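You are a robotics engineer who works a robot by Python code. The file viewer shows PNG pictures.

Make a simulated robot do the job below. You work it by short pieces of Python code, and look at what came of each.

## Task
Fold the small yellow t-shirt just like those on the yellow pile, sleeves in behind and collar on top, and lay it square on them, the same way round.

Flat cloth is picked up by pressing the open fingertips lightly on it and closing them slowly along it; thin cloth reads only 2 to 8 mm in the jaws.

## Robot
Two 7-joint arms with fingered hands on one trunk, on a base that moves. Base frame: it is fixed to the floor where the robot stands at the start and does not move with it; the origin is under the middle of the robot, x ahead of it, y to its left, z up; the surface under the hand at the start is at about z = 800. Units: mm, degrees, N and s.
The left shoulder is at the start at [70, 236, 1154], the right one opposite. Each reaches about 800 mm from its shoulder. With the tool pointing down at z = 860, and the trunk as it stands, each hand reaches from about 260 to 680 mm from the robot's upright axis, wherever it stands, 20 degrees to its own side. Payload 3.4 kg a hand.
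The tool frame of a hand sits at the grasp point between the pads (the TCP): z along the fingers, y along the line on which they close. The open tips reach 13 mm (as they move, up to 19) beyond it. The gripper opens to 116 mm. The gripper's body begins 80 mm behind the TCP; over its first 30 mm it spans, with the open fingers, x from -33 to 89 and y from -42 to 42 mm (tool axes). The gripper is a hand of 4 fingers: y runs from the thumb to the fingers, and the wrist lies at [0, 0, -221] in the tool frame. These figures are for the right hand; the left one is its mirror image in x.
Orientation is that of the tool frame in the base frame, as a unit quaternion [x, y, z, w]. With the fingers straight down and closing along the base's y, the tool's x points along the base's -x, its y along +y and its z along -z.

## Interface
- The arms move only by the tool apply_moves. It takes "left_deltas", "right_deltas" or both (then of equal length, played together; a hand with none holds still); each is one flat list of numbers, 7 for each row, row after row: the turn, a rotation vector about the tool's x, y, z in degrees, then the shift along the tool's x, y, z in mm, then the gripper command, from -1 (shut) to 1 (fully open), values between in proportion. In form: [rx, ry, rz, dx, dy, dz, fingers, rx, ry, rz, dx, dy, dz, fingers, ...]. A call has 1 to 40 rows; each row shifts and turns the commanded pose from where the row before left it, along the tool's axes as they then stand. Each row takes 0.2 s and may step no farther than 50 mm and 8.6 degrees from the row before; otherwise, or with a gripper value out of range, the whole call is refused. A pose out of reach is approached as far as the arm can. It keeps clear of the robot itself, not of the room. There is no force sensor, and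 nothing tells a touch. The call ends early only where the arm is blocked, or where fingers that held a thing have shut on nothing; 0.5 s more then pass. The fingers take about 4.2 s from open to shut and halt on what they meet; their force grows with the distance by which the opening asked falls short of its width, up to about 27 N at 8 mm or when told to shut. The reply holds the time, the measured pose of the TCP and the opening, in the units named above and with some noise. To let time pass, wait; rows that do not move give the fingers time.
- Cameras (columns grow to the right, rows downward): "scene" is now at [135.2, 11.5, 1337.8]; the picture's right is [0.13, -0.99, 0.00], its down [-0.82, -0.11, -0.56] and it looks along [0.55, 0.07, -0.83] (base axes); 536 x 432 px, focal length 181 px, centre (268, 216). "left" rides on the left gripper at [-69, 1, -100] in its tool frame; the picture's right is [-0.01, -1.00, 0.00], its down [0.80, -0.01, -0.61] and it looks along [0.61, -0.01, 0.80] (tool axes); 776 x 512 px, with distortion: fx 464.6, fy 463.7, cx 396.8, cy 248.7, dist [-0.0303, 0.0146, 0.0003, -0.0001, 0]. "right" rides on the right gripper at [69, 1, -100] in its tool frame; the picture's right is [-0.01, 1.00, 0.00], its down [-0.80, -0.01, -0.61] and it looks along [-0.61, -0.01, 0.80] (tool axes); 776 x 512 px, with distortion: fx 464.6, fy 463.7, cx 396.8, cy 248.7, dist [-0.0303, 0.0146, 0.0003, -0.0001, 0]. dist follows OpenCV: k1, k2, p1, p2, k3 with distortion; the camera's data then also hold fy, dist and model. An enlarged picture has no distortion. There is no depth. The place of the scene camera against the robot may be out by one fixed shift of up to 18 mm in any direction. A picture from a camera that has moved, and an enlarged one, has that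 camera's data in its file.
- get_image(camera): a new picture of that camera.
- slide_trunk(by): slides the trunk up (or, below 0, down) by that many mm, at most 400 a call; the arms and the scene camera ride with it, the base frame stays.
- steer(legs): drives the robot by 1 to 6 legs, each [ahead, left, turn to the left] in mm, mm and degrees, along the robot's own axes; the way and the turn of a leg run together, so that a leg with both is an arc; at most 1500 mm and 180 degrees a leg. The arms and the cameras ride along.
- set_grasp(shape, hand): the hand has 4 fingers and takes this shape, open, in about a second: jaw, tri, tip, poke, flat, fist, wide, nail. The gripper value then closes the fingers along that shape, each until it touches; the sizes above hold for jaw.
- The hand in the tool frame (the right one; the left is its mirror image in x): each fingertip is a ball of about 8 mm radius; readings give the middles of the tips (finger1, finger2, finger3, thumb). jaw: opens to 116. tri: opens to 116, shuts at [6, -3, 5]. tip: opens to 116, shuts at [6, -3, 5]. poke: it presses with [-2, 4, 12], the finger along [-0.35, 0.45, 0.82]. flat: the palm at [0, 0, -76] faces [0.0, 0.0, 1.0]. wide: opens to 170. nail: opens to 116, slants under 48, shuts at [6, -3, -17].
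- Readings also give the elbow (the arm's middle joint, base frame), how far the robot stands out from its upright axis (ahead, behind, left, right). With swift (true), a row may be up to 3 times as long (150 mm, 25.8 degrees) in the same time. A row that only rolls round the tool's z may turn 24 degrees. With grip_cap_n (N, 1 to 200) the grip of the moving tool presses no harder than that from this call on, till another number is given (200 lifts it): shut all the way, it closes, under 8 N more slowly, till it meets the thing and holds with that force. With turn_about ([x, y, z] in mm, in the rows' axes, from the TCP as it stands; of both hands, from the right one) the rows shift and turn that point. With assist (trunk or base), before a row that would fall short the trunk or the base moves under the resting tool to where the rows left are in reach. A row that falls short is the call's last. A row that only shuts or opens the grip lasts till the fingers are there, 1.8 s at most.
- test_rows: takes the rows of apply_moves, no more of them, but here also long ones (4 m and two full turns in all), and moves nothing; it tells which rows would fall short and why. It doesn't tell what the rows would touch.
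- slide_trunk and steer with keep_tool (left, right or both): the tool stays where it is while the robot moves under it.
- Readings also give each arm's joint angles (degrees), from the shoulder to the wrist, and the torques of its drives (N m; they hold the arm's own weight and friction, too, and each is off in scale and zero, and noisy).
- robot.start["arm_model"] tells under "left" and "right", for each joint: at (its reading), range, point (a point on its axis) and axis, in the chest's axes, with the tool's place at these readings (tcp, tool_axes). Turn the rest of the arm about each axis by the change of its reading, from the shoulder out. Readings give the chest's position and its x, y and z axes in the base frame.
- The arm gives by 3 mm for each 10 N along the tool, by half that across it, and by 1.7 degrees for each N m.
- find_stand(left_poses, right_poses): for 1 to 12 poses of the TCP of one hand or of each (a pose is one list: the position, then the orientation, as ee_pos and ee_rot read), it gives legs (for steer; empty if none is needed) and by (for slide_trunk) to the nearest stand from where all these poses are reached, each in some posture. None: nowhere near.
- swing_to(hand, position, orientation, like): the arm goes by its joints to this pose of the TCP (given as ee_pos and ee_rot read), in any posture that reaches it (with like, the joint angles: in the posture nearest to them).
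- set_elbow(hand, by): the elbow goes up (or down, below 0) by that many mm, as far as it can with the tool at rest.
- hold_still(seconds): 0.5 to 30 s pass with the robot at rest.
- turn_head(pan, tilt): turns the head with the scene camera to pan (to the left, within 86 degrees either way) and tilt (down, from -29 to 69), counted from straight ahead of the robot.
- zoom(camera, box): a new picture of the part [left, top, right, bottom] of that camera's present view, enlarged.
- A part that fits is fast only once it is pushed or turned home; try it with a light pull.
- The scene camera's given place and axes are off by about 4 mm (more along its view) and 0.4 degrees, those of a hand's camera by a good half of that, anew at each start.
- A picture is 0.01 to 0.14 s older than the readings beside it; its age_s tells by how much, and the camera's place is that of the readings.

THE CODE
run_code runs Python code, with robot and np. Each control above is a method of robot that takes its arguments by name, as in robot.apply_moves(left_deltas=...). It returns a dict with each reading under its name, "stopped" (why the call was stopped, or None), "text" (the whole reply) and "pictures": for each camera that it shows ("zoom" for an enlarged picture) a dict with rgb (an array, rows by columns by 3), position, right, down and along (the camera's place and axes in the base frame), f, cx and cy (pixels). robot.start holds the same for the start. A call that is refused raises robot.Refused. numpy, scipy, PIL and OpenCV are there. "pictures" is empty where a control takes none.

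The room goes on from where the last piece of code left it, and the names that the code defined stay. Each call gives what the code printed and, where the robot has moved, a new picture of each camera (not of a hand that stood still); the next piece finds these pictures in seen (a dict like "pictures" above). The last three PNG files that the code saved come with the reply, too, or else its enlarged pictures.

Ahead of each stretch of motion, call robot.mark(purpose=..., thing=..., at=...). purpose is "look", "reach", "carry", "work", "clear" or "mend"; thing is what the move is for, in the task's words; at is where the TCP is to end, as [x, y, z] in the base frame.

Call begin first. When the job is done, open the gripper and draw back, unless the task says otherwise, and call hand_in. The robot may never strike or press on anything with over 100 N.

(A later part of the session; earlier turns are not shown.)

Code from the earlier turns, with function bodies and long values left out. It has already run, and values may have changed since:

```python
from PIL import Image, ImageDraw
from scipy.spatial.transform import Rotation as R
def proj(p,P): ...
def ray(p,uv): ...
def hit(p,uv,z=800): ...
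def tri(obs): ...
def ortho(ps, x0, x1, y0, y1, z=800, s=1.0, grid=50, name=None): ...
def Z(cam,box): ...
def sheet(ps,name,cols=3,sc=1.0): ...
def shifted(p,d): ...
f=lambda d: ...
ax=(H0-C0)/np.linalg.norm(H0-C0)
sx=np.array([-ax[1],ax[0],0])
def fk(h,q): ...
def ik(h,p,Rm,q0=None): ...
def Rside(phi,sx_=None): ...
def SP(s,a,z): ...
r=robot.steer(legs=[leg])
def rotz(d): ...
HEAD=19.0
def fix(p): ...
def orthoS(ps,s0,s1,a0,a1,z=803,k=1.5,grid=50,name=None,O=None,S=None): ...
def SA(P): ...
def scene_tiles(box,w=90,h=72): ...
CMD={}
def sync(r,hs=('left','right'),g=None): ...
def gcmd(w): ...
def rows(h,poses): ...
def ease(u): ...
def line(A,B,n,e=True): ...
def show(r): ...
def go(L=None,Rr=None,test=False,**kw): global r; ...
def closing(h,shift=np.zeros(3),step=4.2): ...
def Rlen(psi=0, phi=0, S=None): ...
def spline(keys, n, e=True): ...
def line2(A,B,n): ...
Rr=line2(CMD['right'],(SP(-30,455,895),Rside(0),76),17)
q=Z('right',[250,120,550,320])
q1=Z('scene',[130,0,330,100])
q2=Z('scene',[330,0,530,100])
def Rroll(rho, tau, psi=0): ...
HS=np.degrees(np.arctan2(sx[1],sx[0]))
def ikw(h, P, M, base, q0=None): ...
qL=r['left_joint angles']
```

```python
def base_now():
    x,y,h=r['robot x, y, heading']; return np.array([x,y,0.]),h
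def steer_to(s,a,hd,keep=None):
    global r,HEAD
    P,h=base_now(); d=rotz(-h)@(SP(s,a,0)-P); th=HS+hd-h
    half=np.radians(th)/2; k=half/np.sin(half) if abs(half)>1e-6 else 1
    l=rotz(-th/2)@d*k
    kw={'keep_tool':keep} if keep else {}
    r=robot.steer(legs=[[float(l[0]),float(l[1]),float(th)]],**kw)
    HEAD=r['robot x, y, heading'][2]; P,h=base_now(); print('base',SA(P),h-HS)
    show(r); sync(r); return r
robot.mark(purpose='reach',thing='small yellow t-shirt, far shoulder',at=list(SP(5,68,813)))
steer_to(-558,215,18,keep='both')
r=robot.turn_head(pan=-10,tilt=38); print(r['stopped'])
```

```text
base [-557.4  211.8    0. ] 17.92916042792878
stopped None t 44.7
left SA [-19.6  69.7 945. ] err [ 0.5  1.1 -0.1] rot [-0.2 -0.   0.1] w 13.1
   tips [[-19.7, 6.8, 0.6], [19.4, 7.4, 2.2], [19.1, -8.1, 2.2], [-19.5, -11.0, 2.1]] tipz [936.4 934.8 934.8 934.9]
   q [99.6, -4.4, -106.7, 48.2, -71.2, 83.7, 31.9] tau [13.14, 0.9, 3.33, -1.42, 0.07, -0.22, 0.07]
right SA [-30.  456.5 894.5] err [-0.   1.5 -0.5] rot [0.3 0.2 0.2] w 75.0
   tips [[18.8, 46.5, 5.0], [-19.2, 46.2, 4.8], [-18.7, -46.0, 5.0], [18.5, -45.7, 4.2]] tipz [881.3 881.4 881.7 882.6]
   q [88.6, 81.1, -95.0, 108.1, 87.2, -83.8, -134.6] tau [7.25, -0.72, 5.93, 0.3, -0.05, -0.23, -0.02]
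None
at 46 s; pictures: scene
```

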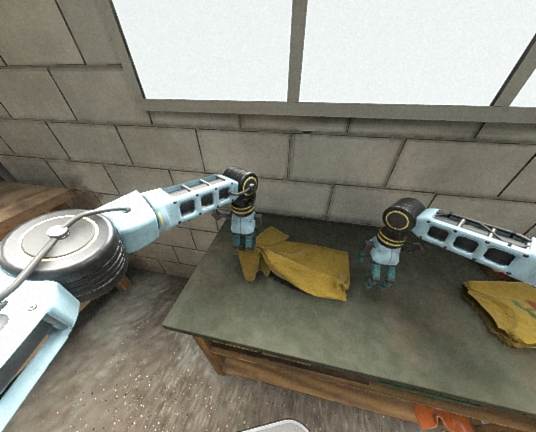

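```python
from scipy.interpolate import PchipInterpolator as PI
def kpath(keys,n,e=True,h=None):
    # keys: (u,s,a,z,rho,tau,psi,w)
    K=np.array(keys,float); f=PI(K[:,0],K[:,1:]); out=[]
    for i in range(1,n+1):
        u=i/n; u=(0.6*ease(u)+0.4*u) if e else u
        s,a,z,rho,tau,psi,w=f(u); out.append((SP(s,a,z),Rroll(rho,tau,psi),float(w)))
    return out
def chk(h,P):
    A=np.array(rows(h,P)).reshape(-1,7); print(h,len(P),'max turn',np.linalg.norm(A[:,:3],axis=1).max().round(1),'max step',np.linalg.norm(A[:,3:6],axis=1).max().round(1))
def cur(h): return list(SA(CMD[h][0]))
L=kpath([(0,*cur('left'),0,0,0,0),(.3,-85,68,890,0,10,0,0),(.62,-150,68,835,0,20,0,0),(1,-150,68,835,0,20,0,0)],28)
Rr=kpath([(0,*cur('right'),0,0,0,75),(.35,-5,320,925,-63,0,0,66),(.75,8,130,905,-135,0,0,54),(1,8,68,865,-180,0,0,50)],28)
chk('left',L); chk('right',Rr); t=go(L,Rr,test=True)
```

```text
left 28 max turn 1.9 max step 16.0
right 28 max turn 8.3 max step 24.8
every row is in reach
left fingertips at the last pose, as now bent (base frame): [[395.0, 181.0, 831.0], [407.0, 145.0, 830.0], [421.0, 150.0, 836.0], [410.0, 187.0, 836.0]]
right fingertips at the last pose, as now bent (base frame): [[594.0, 251.0, 860.0], [606.0, 215.0, 860.0], [520.0, 185.0, 860.0], [507.0, 220.0, 861.0]]
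at 46 s; pictures: scene
```

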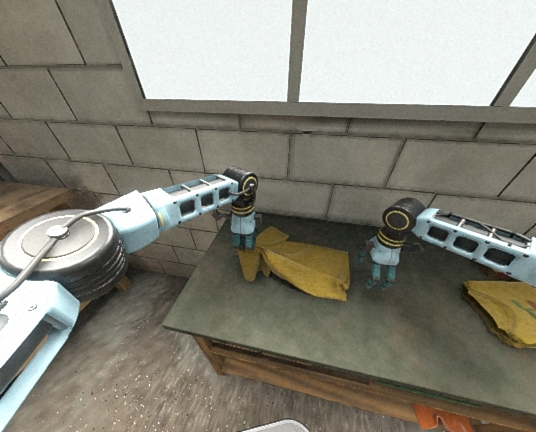

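```python
go(L,Rr)
pr=robot.get_image(camera='right')['pictures']['right']
orthoS([pr],-120,140,-40,220,z=804,k=3.2,grid=20,name='a.png')
q=Z('scene',[185,215,365,360]); Image.fromarray(q['rgb']).resize((1072,864),Image.LANCZOS).save('b.png')
```

```text
stopped None t 52.0
left SA [-150.8   66.8  834.9] err [-0.8 -1.2 -0.1] rot [ 0.1  0.  -0.2] w 13.0
   tips [[-19.7, 6.8, 0.6], [19.2, 6.8, 1.9], [19.1, -8.1, 2.2], [-19.5, -11.0, 2.1]] tipz [824.  822.8 827.6 828.7]
   q [103.9, 17.8, -123.5, 113.5, -112.6, 54.7, 86.8] tau [9.38, 0.19, 4.32, -0.29, -0.11, -0.18, 0.02]
right SA [  8.2  66.7 864.8] err [ 0.2 -1.3 -0.2] rot [ 0.1 -0.3 -0.2] w 50.2
   tips [[19.0, 32.4, 5.4], [-18.8, 33.8, 5.3], [-18.9, -33.9, 4.5], [17.9, -33.6, 4.9]] tipz [851.3 851.6 852.4 851.8]
   q [84.1, 3.0, -93.3, 46.4, 88.0, -83.5, 61.8] tau [13.83, -1.23, 4.24, 0.01, -0.04, -0.04, 0.0]
at 53 s; pictures: scene, right, left, a.png, b.png
```

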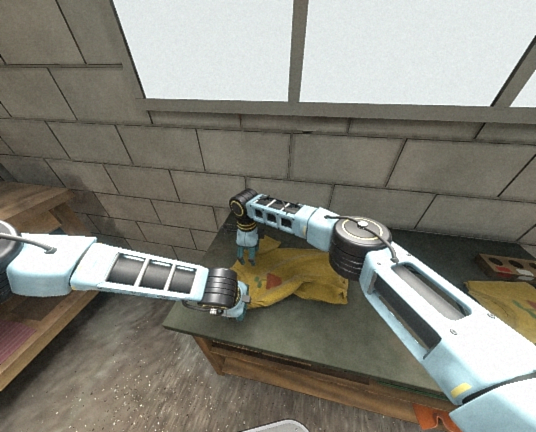

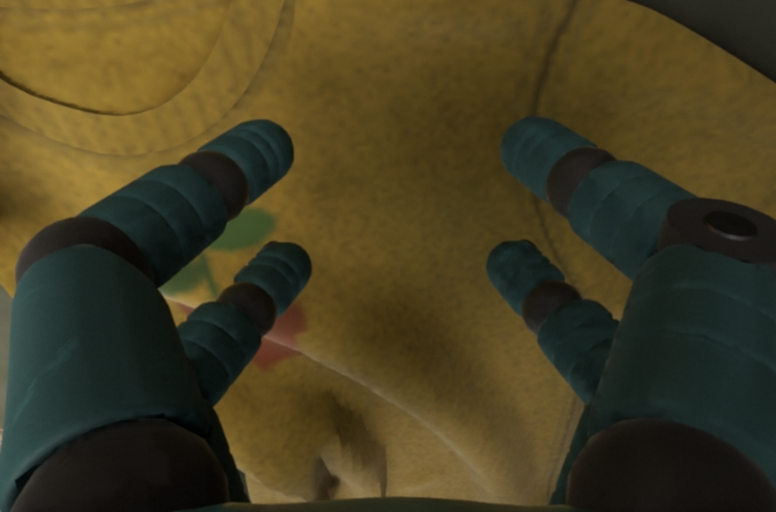

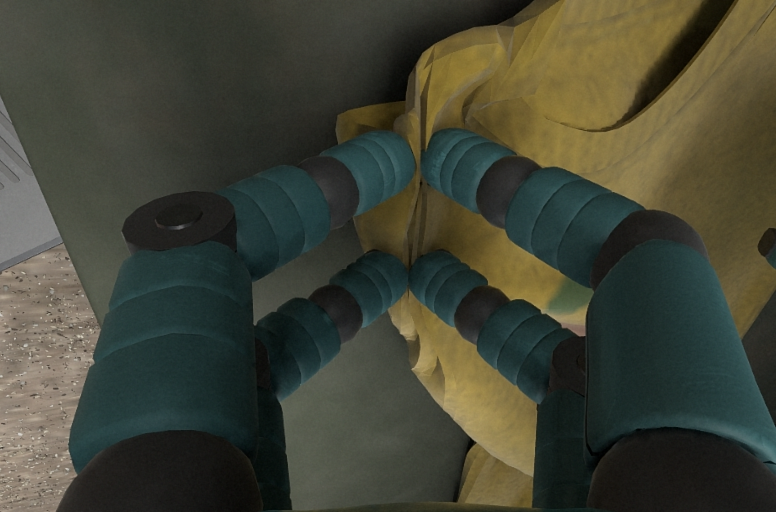

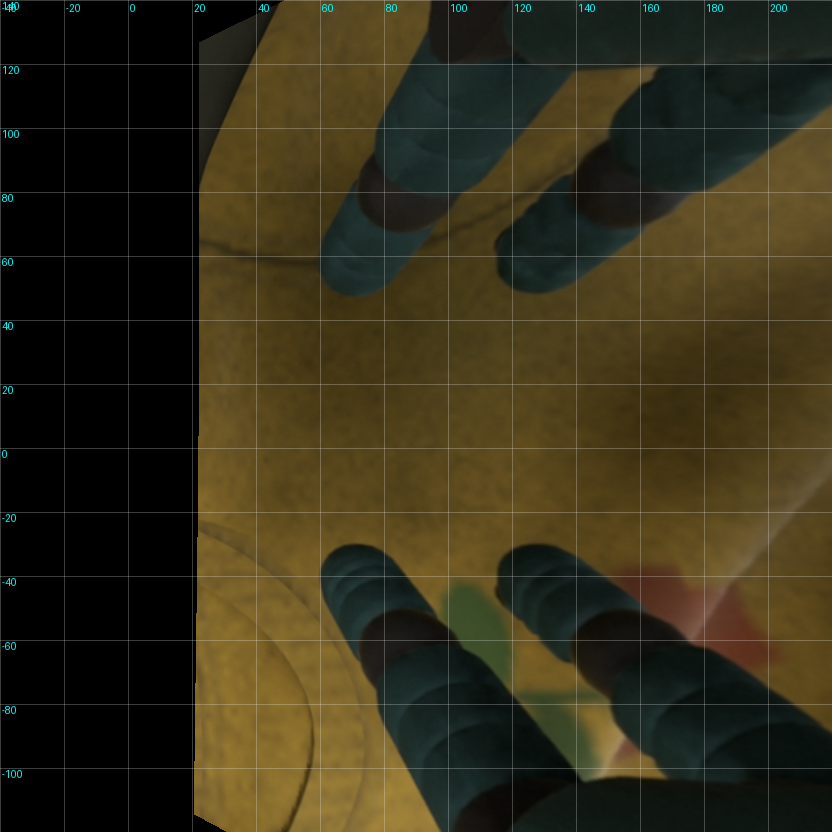

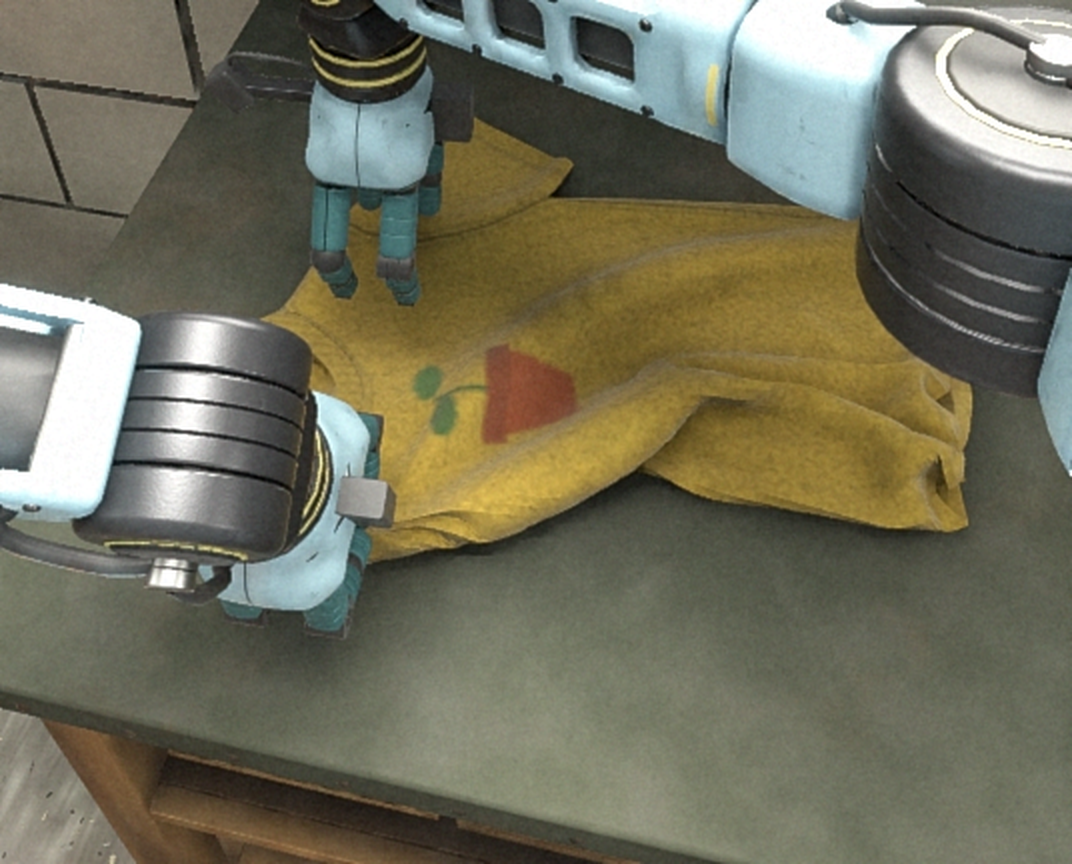

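```python
q=fix(Z('scene',[215,230,285,286])); orthoS([q],-120,140,-40,220,z=804,k=3.2,grid=20,name='a.png')
pl=robot.get_image(camera='left')['pictures']['left']; orthoS([pl],-120,140,-40,220,z=804,k=3.2,grid=20,name='b.png')
```

```text
at 56 s; pictures: a.png, b.png
```

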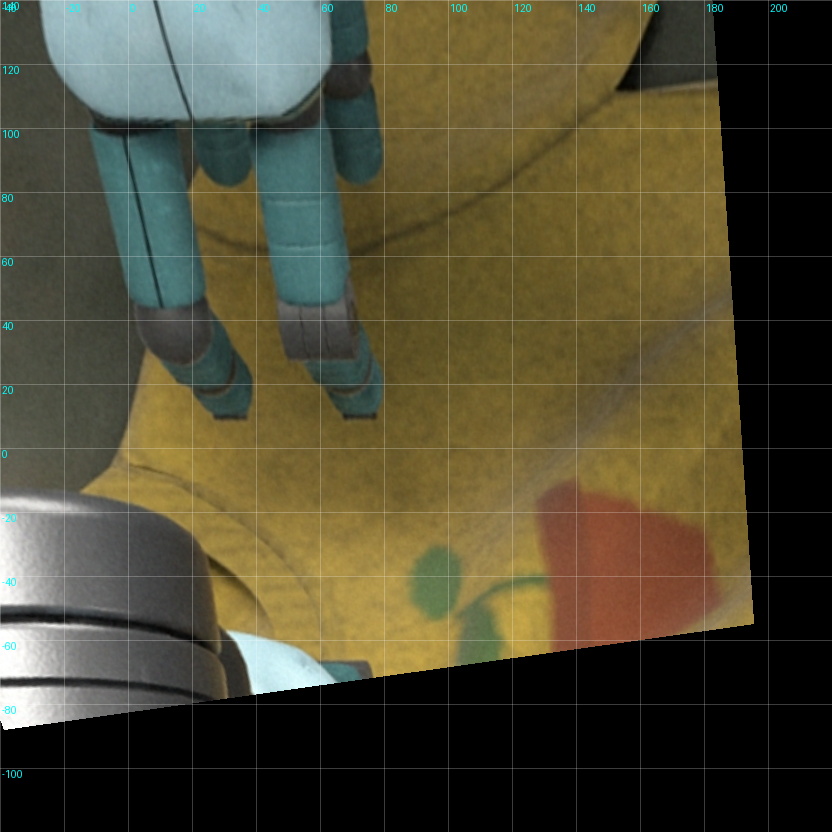

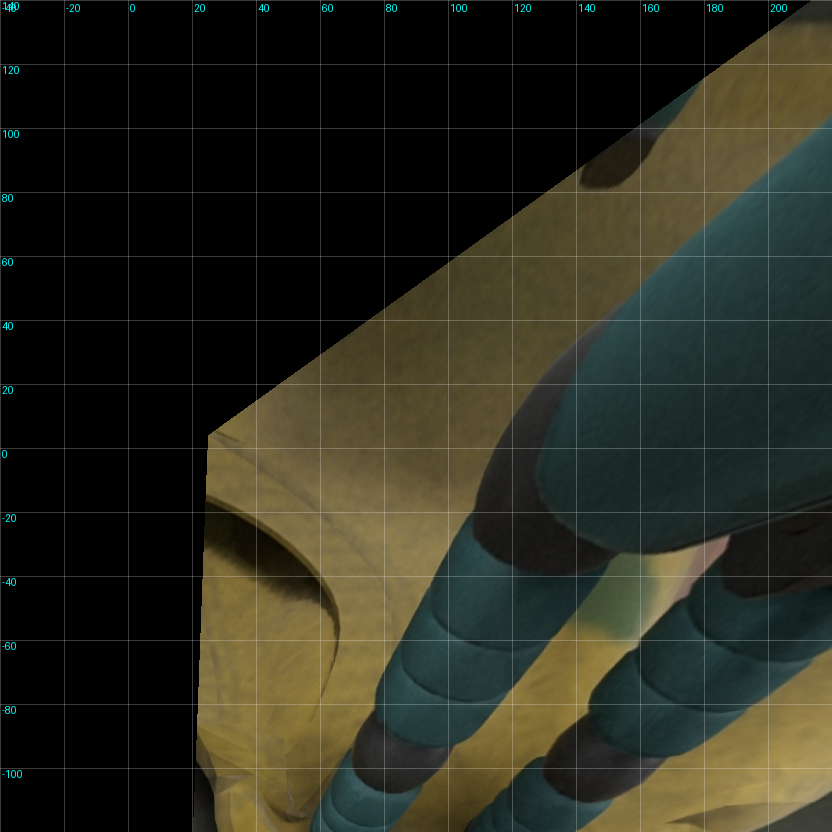

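```python
robot.mark(purpose='work',thing='small yellow t-shirt, pinch the far shoulder',at=list(SP(15,48,812)))
L=line(CMD['left'],(SP(-140,68,830),Rroll(0,20),0),7)
Rr=kpath([(0,8,68,865,-180,0,0,50),(.55,23,48,832,-171,0,0,50),(1,23,48,812.3,-171,0,0,50)],7)
go(L,Rr)
c=closing('right',shift=-sx*8); L=line(CMD['left'],(SP(-128,68,830),Rroll(0,20),0),len(c))
go(L,c)
q=Z('right',[270,0,570,200]); q2=Z('right',[270,200,570,400]); sheet([q,q2],'a.png',2)
```

```text
stopped None t 58.1
left SA [-144.9   66.9  832.1] err [-4.9 -1.1  2.1] rot [ 0.1  0.  -0.2] w 13.0
   tips [[-19.7, 6.8, 0.6], [19.2, 6.8, 1.9], [19.1, -8.1, 2.2], [-19.5, -11.0, 2.1]] tipz [821.2 820.  824.8 825.9]
   q [103.3, 17.3, -123.5, 111.8, -112.3, 54.3, 85.8] tau [9.56, -0.42, 4.37, -0.24, -0.19, -0.17, 0.05]
right SA [ 22.3  47.  836.5] err [-0.7 -1.  24.2] rot [-0.2 -0.3  0.9] w 50.2
   tips [[19.0, 32.4, 5.4], [-18.8, 33.8, 5.3], [-18.9, -33.9, 4.5], [17.9, -33.6, 4.9]] tipz [823.1 823.4 824.  823.4]
   q [80.3, -13.3, -92.8, 16.5, 87.4, -80.7, 40.2] tau [14.6, -1.11, 1.69, 0.42, 0.03, -0.1, 0.0]
stopped None t 63.8
left SA [-132.9   67.1  832.3] err [-4.9 -0.9  2.3] rot [ 0.1  0.  -0.2] w 13.0
   tips [[-19.7, 6.8, 0.6], [19.2, 6.8, 1.9], [19.1, -8.1, 2.2], [-19.5, -11.0, 2.1]] tipz [821.4 820.2 825.  826.1]
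   q [102.7, 16.5, -123.0, 109.0, -110.8, 53.9, 83.4] tau [9.77, -0.04, 4.42, -0.6, -0.15, -0.19, 0.03]
right SA [ 12.9  48.8 836.9] err [-2.1  0.8 24.6] rot [-0.2 -0.3  0.9] w 0.0
   tips [[18.6, 7.7, 3.4], [-18.8, 7.1, 4.0], [-18.8, -6.3, 4.7], [19.1, -5.4, 3.9]] tipz [825.4 825.  824.3 824.9]
   q [80.7, -5.9, -93.2, 31.5, 86.5, -80.9, 48.0] tau [14.35, -0.97, 3.0, 0.15, 0.04, -0.11, 0.01]
at 64 s; pictures: scene, right, left, a.png
```

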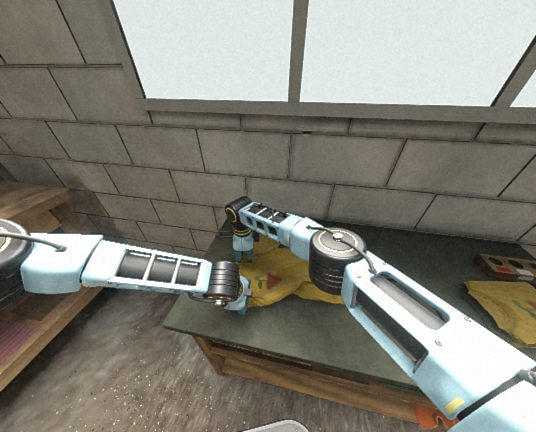

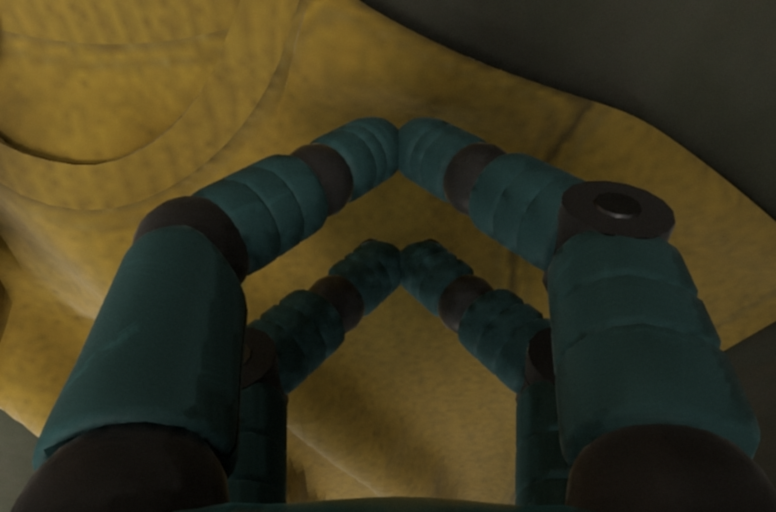

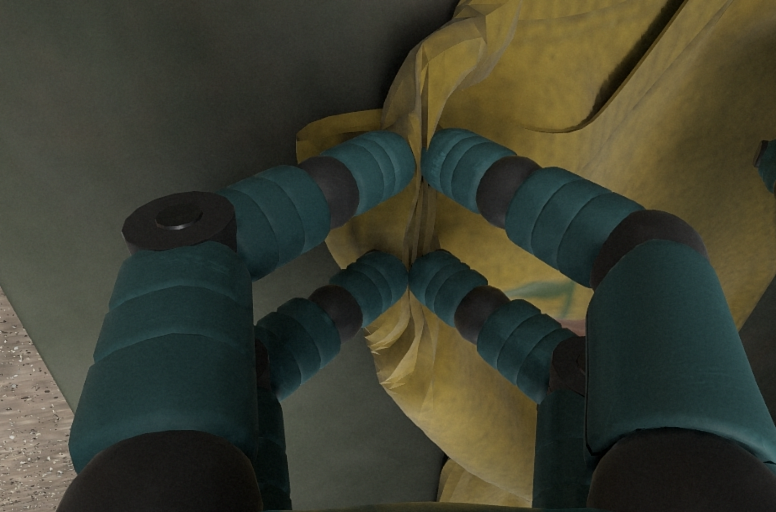

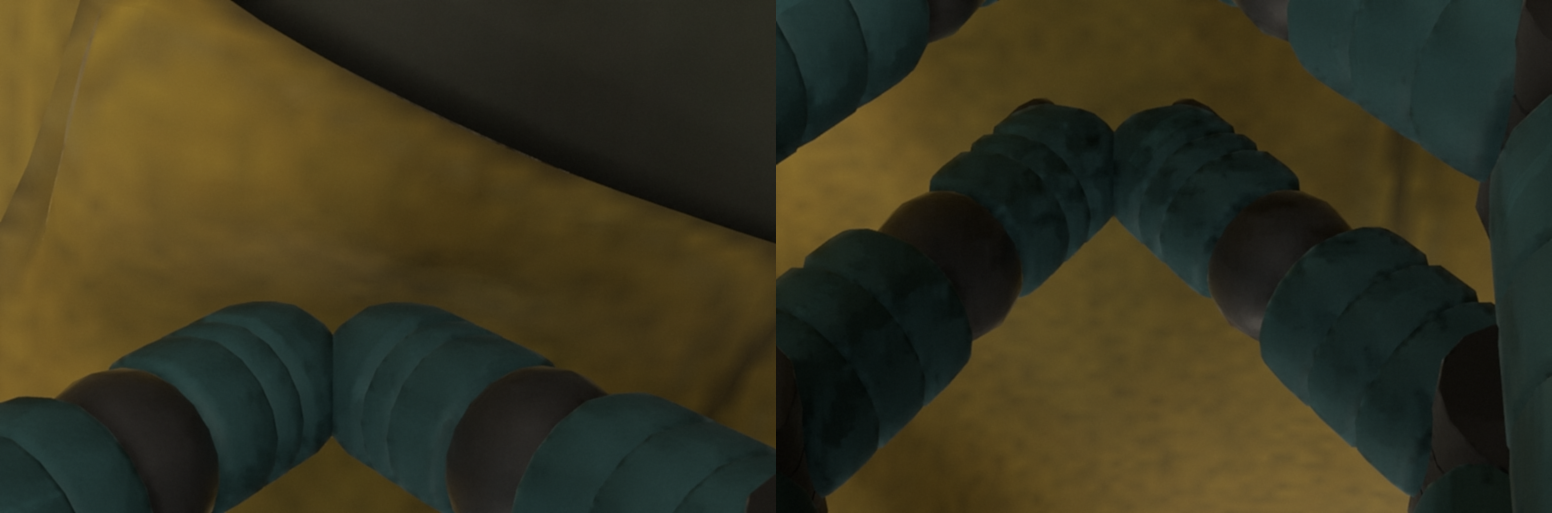

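```python
sync(r); CMD['left'][2]=0; CMD['right'][2]=0
pr=seen['right']; print([SA(hit(pr,uv,804)) for uv in ((590,100),(358,0),(470,57),(298,40),(530,170))])
_go=go
class Short(Exception): pass
def go(L=None,Rr=None,test=False,tol=7,**kw):
    a={}
    if L: a['left_deltas']=rows('left',L)
    if Rr: a['right_deltas']=rows('right',Rr)
    t=robot.test_rows(**a)
    if test or 'every row is in reach' not in t['text']:
        print(t['text'])
        if test: return t
        raise Short('not moved')
    _go(L,Rr,**kw)
    bad=r['stopped'] or any(np.linalg.norm(np.array(r[h+'_ee_pos'])-CMD[h][0])>tol for h in ('left','right'))
    if bad:
        print(r['text'][:600]); sync(r); raise Short('ended off the aim')
    return r
robot.mark(purpose='mend',thing='small yellow t-shirt, bring the far shoulder in reach',at=list(SP(23,48,812)))
steer_to(-555,160,18,keep='both')
```

```text
[array([ 66.4,  17.9, 804. ]), array([ -2.5,   0.9, 804. ]), array([ 29.1,  10.9, 804. ]), array([-17.6,  12.7, 804. ]), array([ 56. ,  42.3, 804. ])]
base [-553.5  162.2    0. ] 18.129160427928785
stopped None t 65.7
left SA [-131.6   67.7  831.9] err [ 1.3  0.6 -0.4] rot [ 0.1 -0.1  0. ] w 13.0
   tips [[-19.7, 6.8, 0.6], [19.2, 6.8, 1.9], [19.1, -8.1, 2.2], [-19.5, -11.0, 2.1]] tipz [821.  819.8 824.6 825.7]
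   q [100.8, 7.4, -120.3, 104.6, -109.7, 56.6, 87.9] tau [9.35, 0.02, 4.52, -0.83, -0.16, -0.24, -0.02]
right SA [ 12.5  50.6 837.3] err [-0.4  1.9  0.4] rot [-0.   0.2  0.1] w 0.0
   tips [[18.6, 7.7, 3.4], [-18.8, 7.1, 4.0], [-19.6, -6.2, 4.2], [19.1, -5.4, 3.9]] tipz [825.9 825.4 825.1 825.3]
   q [82.0, 11.3, -95.3, 56.4, 86.7, -79.9, 55.8] tau [13.52, -1.33, 4.94, -0.11, 0.1, -0.14, -0.06]
at 66 s; pictures: scene
```

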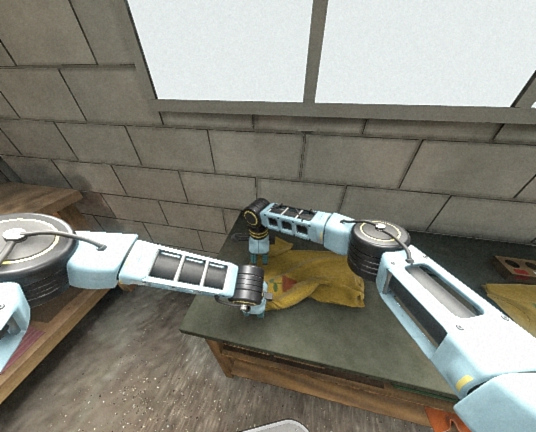

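```python
robot.mark(purpose='work',thing='small yellow t-shirt, pinch the far shoulder',at=list(SP(14,52,812)))
Rr=kpath([(0,*cur('right'),-171,0,0,0),(.72,21,51,831,-171,0,0,50),(1,21,51,812.3,-171,0,0,50)],14,e=False)
Rr=[(P,M_,float(min(50,5.2*(i+1)))) for i,(P,M_,w_) in enumerate(Rr)]
go(None,Rr)
sdir=rotz(9)@sx
c=closing('right',shift=-sdir*7); L=line(CMD['left'],(SP(-126,68,830),Rroll(0,20),0),len(c))
go(L,c)
q=Z('right',[270,0,570,200]); q2=Z('right',[270,200,570,400]); sheet([q,q2],'a.png',2)
```

```text
stopped None t 69.2
left SA [-131.9   67.3  831.9] err [-0.3 -0.4  0. ] rot [0. 0. 0.] w 13.0
   tips [[-19.7, 6.8, 0.6], [19.2, 6.8, 1.9], [19.1, -8.1, 2.2], [-19.5, -11.0, 2.1]] tipz [821.  819.8 824.6 825.7]
   q [100.8, 7.4, -120.3, 104.5, -109.7, 56.5, 87.8] tau [9.19, 0.02, 4.59, -0.93, -0.14, -0.19, -0.01]
right SA [ 20.8  50.3 814.7] err [-0.2 -0.7  2.4] rot [-0.1 -0.2 -0.1] w 49.4
   tips [[19.5, 32.7, 4.8], [-20.1, 32.8, 3.9], [-19.1, -32.4, 5.1], [19.1, -33.2, 4.8]] tipz [801.9 802.9 801.6 801.8]
   q [79.3, 8.6, -95.1, 49.7, 85.9, -78.1, 51.1] tau [10.56, -0.27, 2.82, 0.23, 0.04, -0.27, -0.01]
stopped None t 74.3
left SA [-125.9   66.6  830.3] err [ 0.1 -1.4  0.3] rot [ 0.2 -0.1 -0.1] w 13.0
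   tips [[-19.7, 6.8, 0.6], [19.2, 6.8, 1.9], [19.1, -8.1, 2.2], [-19.5, -11.0, 2.1]] tipz [819.4 818.2 823.  824.1]
   q [100.3, 7.1, -120.3, 103.1, -109.3, 56.3, 86.7] tau [10.11, -0.23, 4.72, -1.0, -0.1, -0.16, -0.01]
right SA [ 14.3  52.  813. ] err [ 0.3 -0.1  0.7] rot [-0.1 -0.4 -0.1] w 14.7
   tips [[19.0, 7.1, 1.4], [-18.8, 8.2, 1.6], [-19.2, -9.1, 2.3], [18.9, -9.3, 2.4]] tipz [803.5 803.5 802.8 802.5]
   q [79.2, 10.2, -95.3, 53.4, 85.3, -77.9, 53.2] tau [12.34, -0.09, 3.79, 0.62, 0.15, -0.35, 0.01]
at 74 s; pictures: scene, right, left, a.png
```

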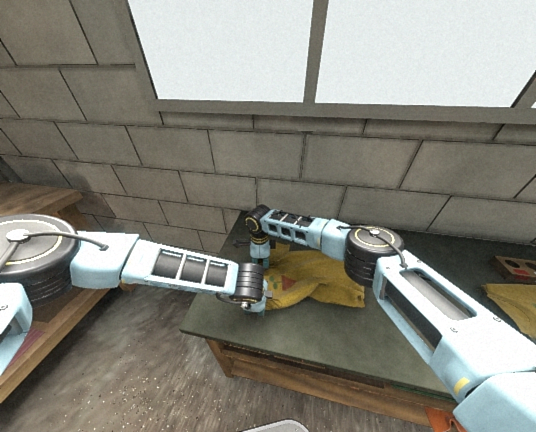

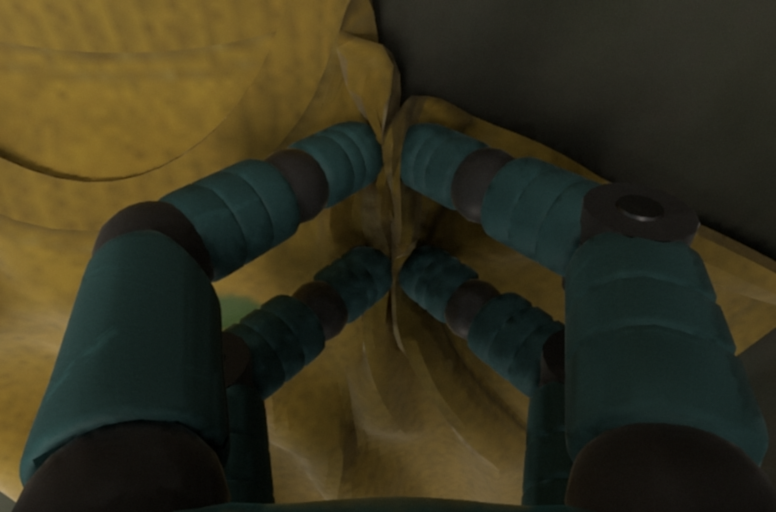

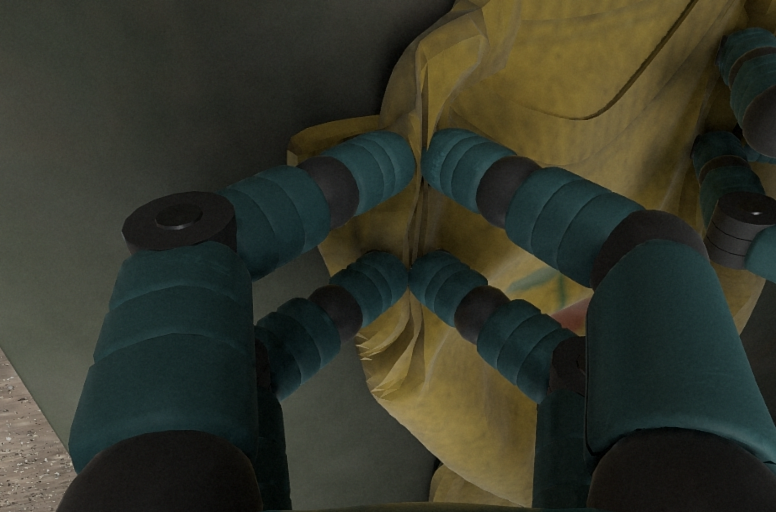

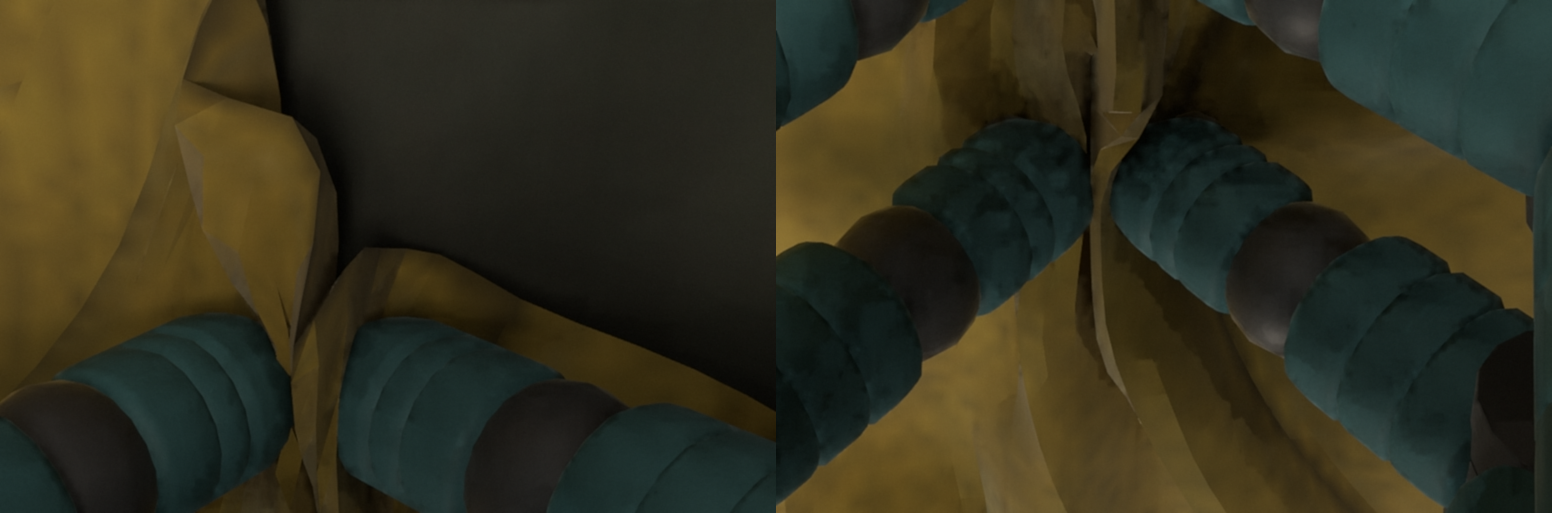

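```python
def lin(u,u0,u1,v0,v1,k=0.25):
    x=np.clip((u-u0)/(u1-u0),0,1); x=k*ease(x)+(1-k)*x; return v0+(v1-v0)*x
def liftpath(zt=1075,n=40):
    L=[];Rr=[]
    l0=cur('left'); r0=cur('right')
    for i in range(1,n+1):
        u=i/n; e=ease(min(1,u/0.8))*0.5+0.5*min(1,u/0.8)
        e=1-(1-min(1,u/0.95))**1.8 if u>0.05 else (1-(1-0.05/0.95)**1.8)*(u/0.05)**1.5
        rl=lin(u,0.13,0.75,0,-180); rr=lin(u,0.41,1,-171,0)
        tl=lin(u,0,0.3,20,33)+lin(u,0.75,1,0,-5); tr=lin(u,0.2,0.6,0,-8)
        sep=lin(u,0,0.2,140,134)+lin(u,0.3,0.9,0,-6)-15*abs(np.sin(np.radians(rl)))-15*abs(np.sin(np.radians(rr)))*(u>0.41)*min(1,(u-0.41)*10)
        mid=lin(u,0,0.5,(l0[0]+r0[0])/2,-85)
        L.append((SP(mid-sep/2,lin(u,0,0.7,l0[1],105),l0[2]+(zt-l0[2])*e),Rroll(rl,tl),0))
        Rr.append((SP(mid+sep/2,lin(u,0,0.7,r0[1],105),r0[2]+(zt-r0[2])*e),Rroll(rr,tr),0))
    return L,Rr
L,Rr=liftpath(); chk('left',L); chk('right',Rr)
print(np.array([np.linalg.norm(a[0]-b[0]) for a,b in zip(L,Rr)]))
t=go(L,Rr,test=True)
```

```text
left 40 max turn 8.2 max step 14.8
right 40 max turn 8.1 max step 15.9
[141.3 140.4 139.4 138.5 137.5 135.4 133.  130.7 129.  127.2 125.6 124.  122.4 121.  119.8 118.9 117.8 116.  113.8 111.1 109.4 108.7 108.4 108.5 108.8 109.6
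 110.6 111.9 113.4 115.2 115.8 116.6 117.6 118.9 120.2 121.7 123.3 124.9 126.5 128. ]
every row is in reach
left fingertips at the last pose, as now bent (base frame): [[434.0, 115.0, 1077.0], [422.0, 151.0, 1076.0], [409.0, 147.0, 1069.0], [420.0, 111.0, 1068.0]]
right fingertips at the last pose, as now bent (base frame): [[542.0, 154.0, 1075.0], [528.0, 189.0, 1074.0], [544.0, 195.0, 1072.0], [557.0, 159.0, 1072.0]]
at 74 s; pictures: scene
```

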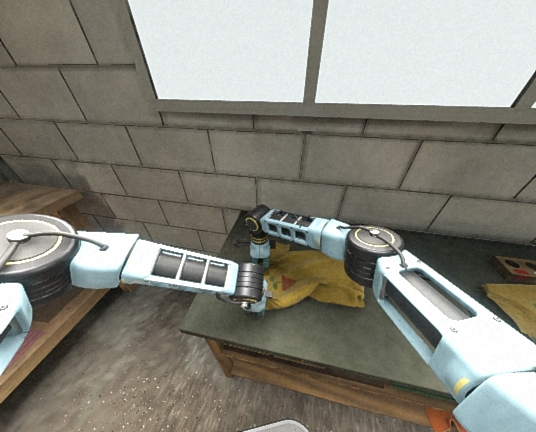

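```python
robot.mark(purpose='work',thing='small yellow t-shirt, lift by the shoulders to turn it face down',at=list(SP(-21,105,1190)))
go(L,Rr)
r=robot.slide_trunk(by=115); sync(r); show(r)
q=Z('scene',[170,170,370,330]); Image.fromarray(q['rgb']).resize((1072,864),Image.LANCZOS).save('b.png')
```

```text
stopped None t 83.3
left SA [-148.1  104.9 1074.9] err [ 0.9 -0.1 -0.1] rot [-0.  -0.1 -0.2] w 12.5
   tips [[-18.8, 6.0, 0.6], [19.2, 6.8, 1.9], [19.1, -8.1, 2.2], [-20.1, -9.9, 1.9]] tipz [1069.2 1068.4 1061.1 1060.6]
   q [132.6, 10.4, -102.8, 110.3, -79.6, 67.2, -98.9] tau [7.68, 2.55, 3.86, -3.18, -0.22, -0.25, 0.04]
right SA [ -20.9  105.2 1075.6] err [0.1 0.2 0.6] rot [ 0.   0.  -0.1] w 14.1
   tips [[18.4, 6.5, 0.8], [-19.4, 7.0, 1.9], [-19.2, -9.1, 2.3], [20.0, -10.1, 1.8]] tipz [1067.7 1066.7 1064.  1064.4]
   q [101.8, 21.8, -82.4, 66.5, 103.0, -108.6, -113.6] tau [13.79, -0.91, 5.24, -0.29, 0.11, -0.19, -0.04]
stopped None t 85.4
left SA [-147.6  104.3 1188.7] err [0. 0. 0.] rot [0. 0. 0.] w 12.5
   tips [[-18.8, 6.0, 0.6], [19.2, 6.8, 1.9], [19.1, -8.1, 2.2], [-20.1, -9.9, 1.9]] tipz [1183.  1182.2 1174.9 1174.4]
   q [133.4, 10.3, -103.7, 110.5, -79.1, 66.3, -99.0] tau [7.9, 3.05, 4.09, -3.32, -0.15, -0.16, -0.01]
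right SA [ -20.8  105.2 1189.3] err [0. 0. 0.] rot [0. 0. 0.] w 14.1
   tips [[18.4, 6.5, 0.8], [-19.4, 7.0, 1.9], [-19.2, -9.1, 2.3], [20.0, -10.1, 1.8]] tipz [1181.5 1180.4 1177.7 1178.1]
   q [102.1, 21.9, -83.1, 66.8, 103.5, -108.2, -113.5] tau [13.72, -0.03, 5.62, -0.36, 0.18, -0.26, -0.08]
at 86 s; pictures: scene, right, left, b.png
```

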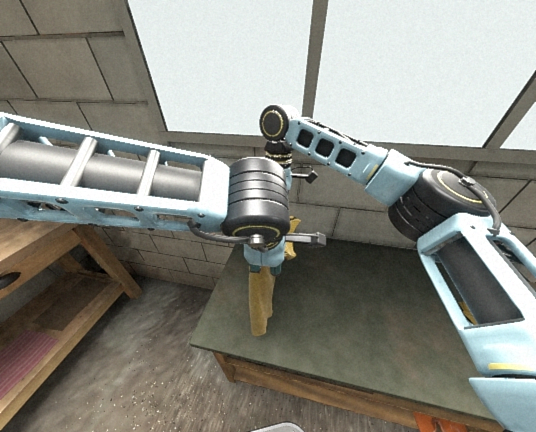

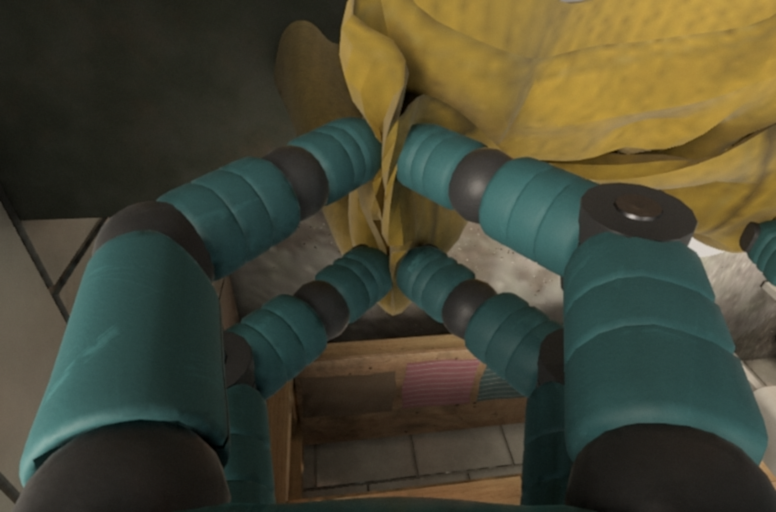

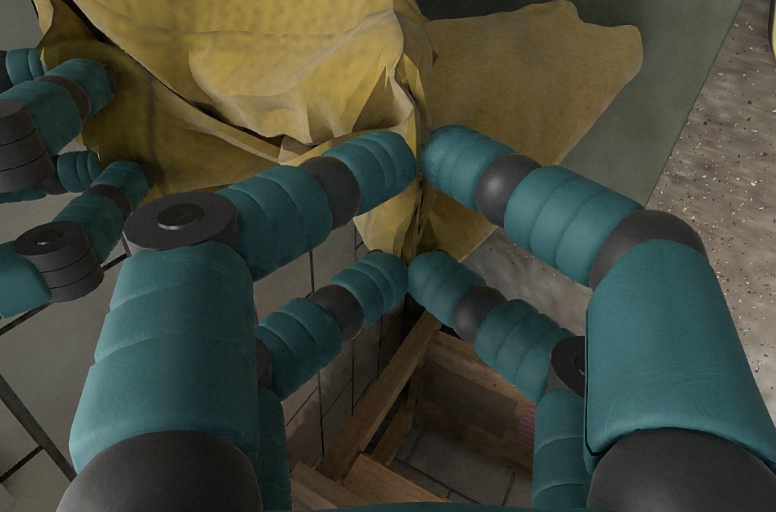

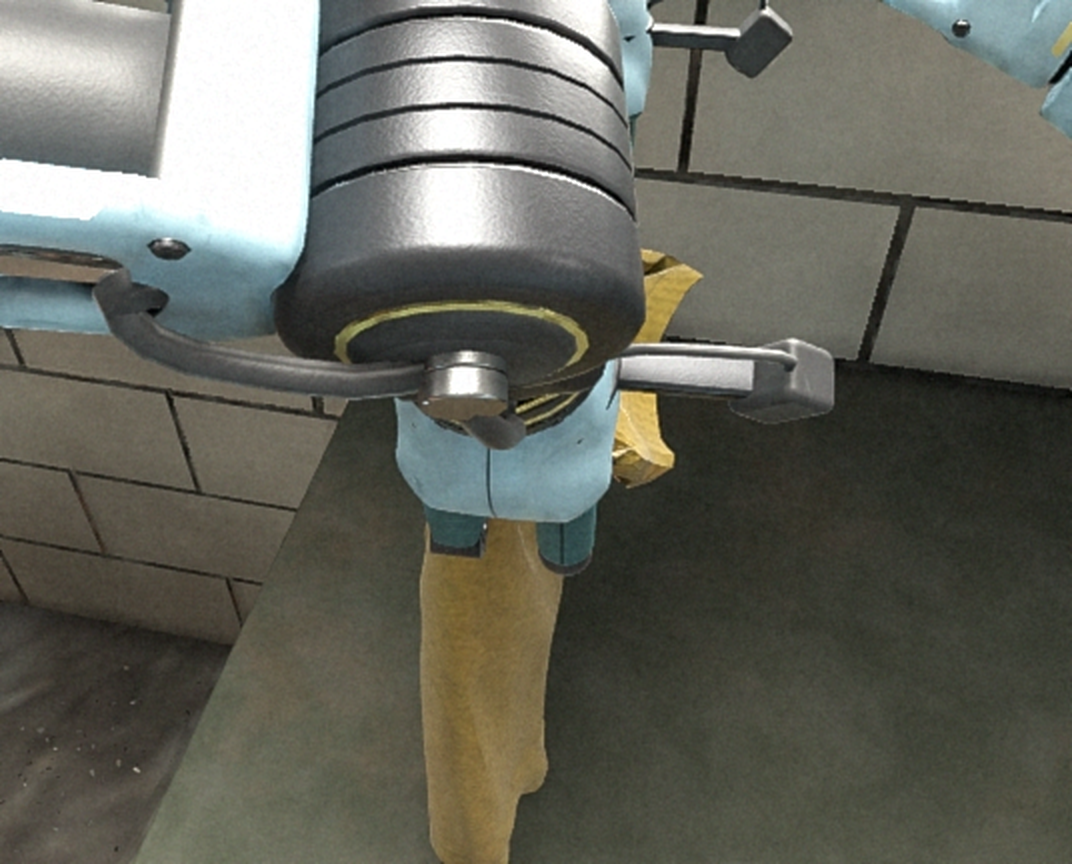

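```python
q1=Z('scene',[225,270,305,345]); q2=Z('left',[400,0,700,200]); q3=Z('right',[230,0,530,200]); sheet([q1,q2,q3],'a.png',2)
pl=seen['left']; ps=fix(seen['scene'])
for z in (805,830,860): print(z,SA(hit(pl,(641,30),z)),SA(hit(pl,(572,3),z)),SA(hit(ps,(257,335),z)),SA(hit(seen['right'],(290,25),z)))
```

```text
805 [-179.1   87.6  805. ] [-117.8  102.6  805. ] [-172.    65.8  805. ] [ 27.2  78.1 805. ]
830 [-179.9   92.1  830. ] [-121.7  106.4  830. ] [-180.2   68.3  830. ] [ 25.5  83.  830. ]
860 [-180.8   97.6  860. ] [-126.5  110.9  860. ] [-189.9   71.3  860. ] [ 23.3  88.9 860. ]
at 88 s; pictures: a.png
```

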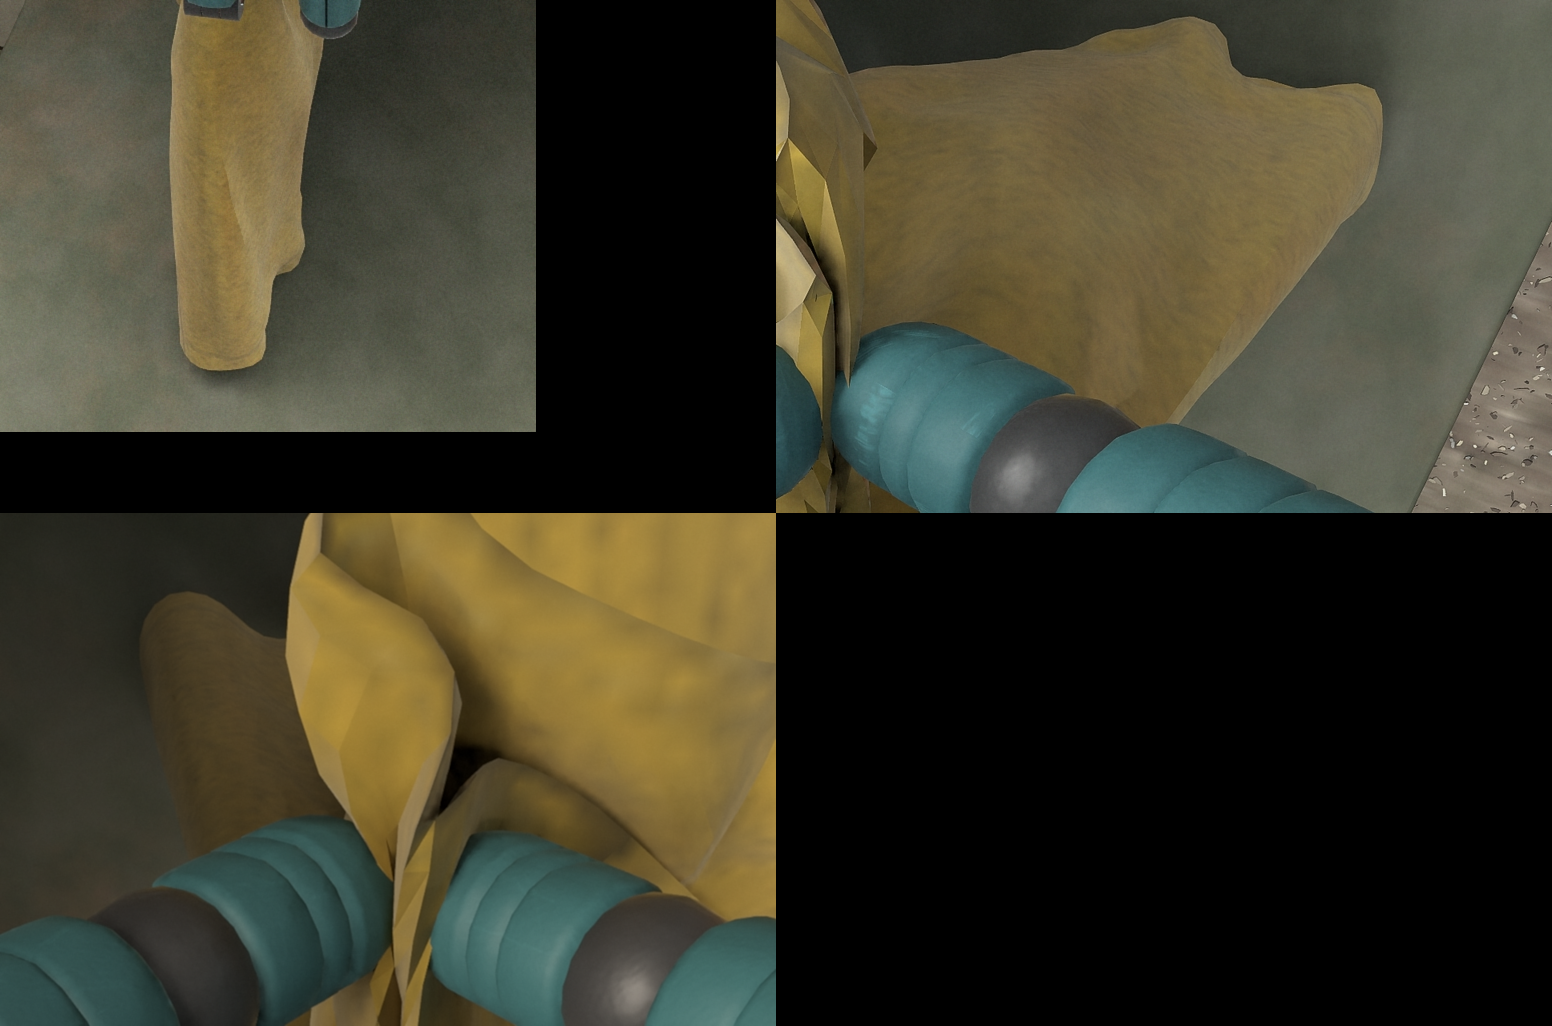

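```python
robot.mark(purpose='work',thing='small yellow t-shirt, lay it face down',at=list(SP(-10,495,828)))
lc=cur('left'); rc=cur('right')
L=kpath([(0,*lc,-180,28,0,0),(.2,-146,135,1160,-180,27,-4,0),(1,-141,290,1018,-180,24,-15,0)],14)
Rr=kpath([(0,*rc,0,-8,0,0),(.2,-18,135,1160,0,-8,0,0),(1,-11,290,1018,0,-8,0,0)],14)
chk('left',L); go(L,Rr)
q=Z('scene',[220,210,400,355]); Image.fromarray(q['rgb']).resize((1072,864),Image.LANCZOS).save('b.png')
```

```text
left 14 max turn 1.5 max step 23.8
stopped None t 92.2
left SA [-141.4  289.2 1018.5] err [-0.4 -0.8  0.5] rot [-0.1  0.1  0.3] w 12.5
   tips [[-18.8, 6.0, 0.6], [19.2, 6.8, 1.9], [19.1, -8.1, 2.2], [-20.1, -9.9, 1.9]] tipz [1017.2 1006.6 1000.5 1010. ]
   q [106.5, -21.3, -109.9, 86.5, -100.2, 51.9, -78.8] tau [7.73, 2.57, 4.61, -1.69, -0.1, -0.36, 0.03]
right SA [ -10.5  287.7 1019. ] err [ 0.5 -2.3  1. ] rot [-0.1  0.  -0.1] w 14.1
   tips [[18.4, 6.5, 0.8], [-19.4, 7.0, 1.9], [-19.2, -9.1, 2.3], [20.0, -10.1, 1.8]] tipz [1011.1 1010.1 1007.4 1007.8]
   q [85.1, 57.1, -88.7, 92.9, 93.6, -92.0, -126.1] tau [10.46, -0.08, 6.27, 0.27, 0.02, -0.13, -0.11]
at 93 s; pictures: scene, right, left, b.png
```

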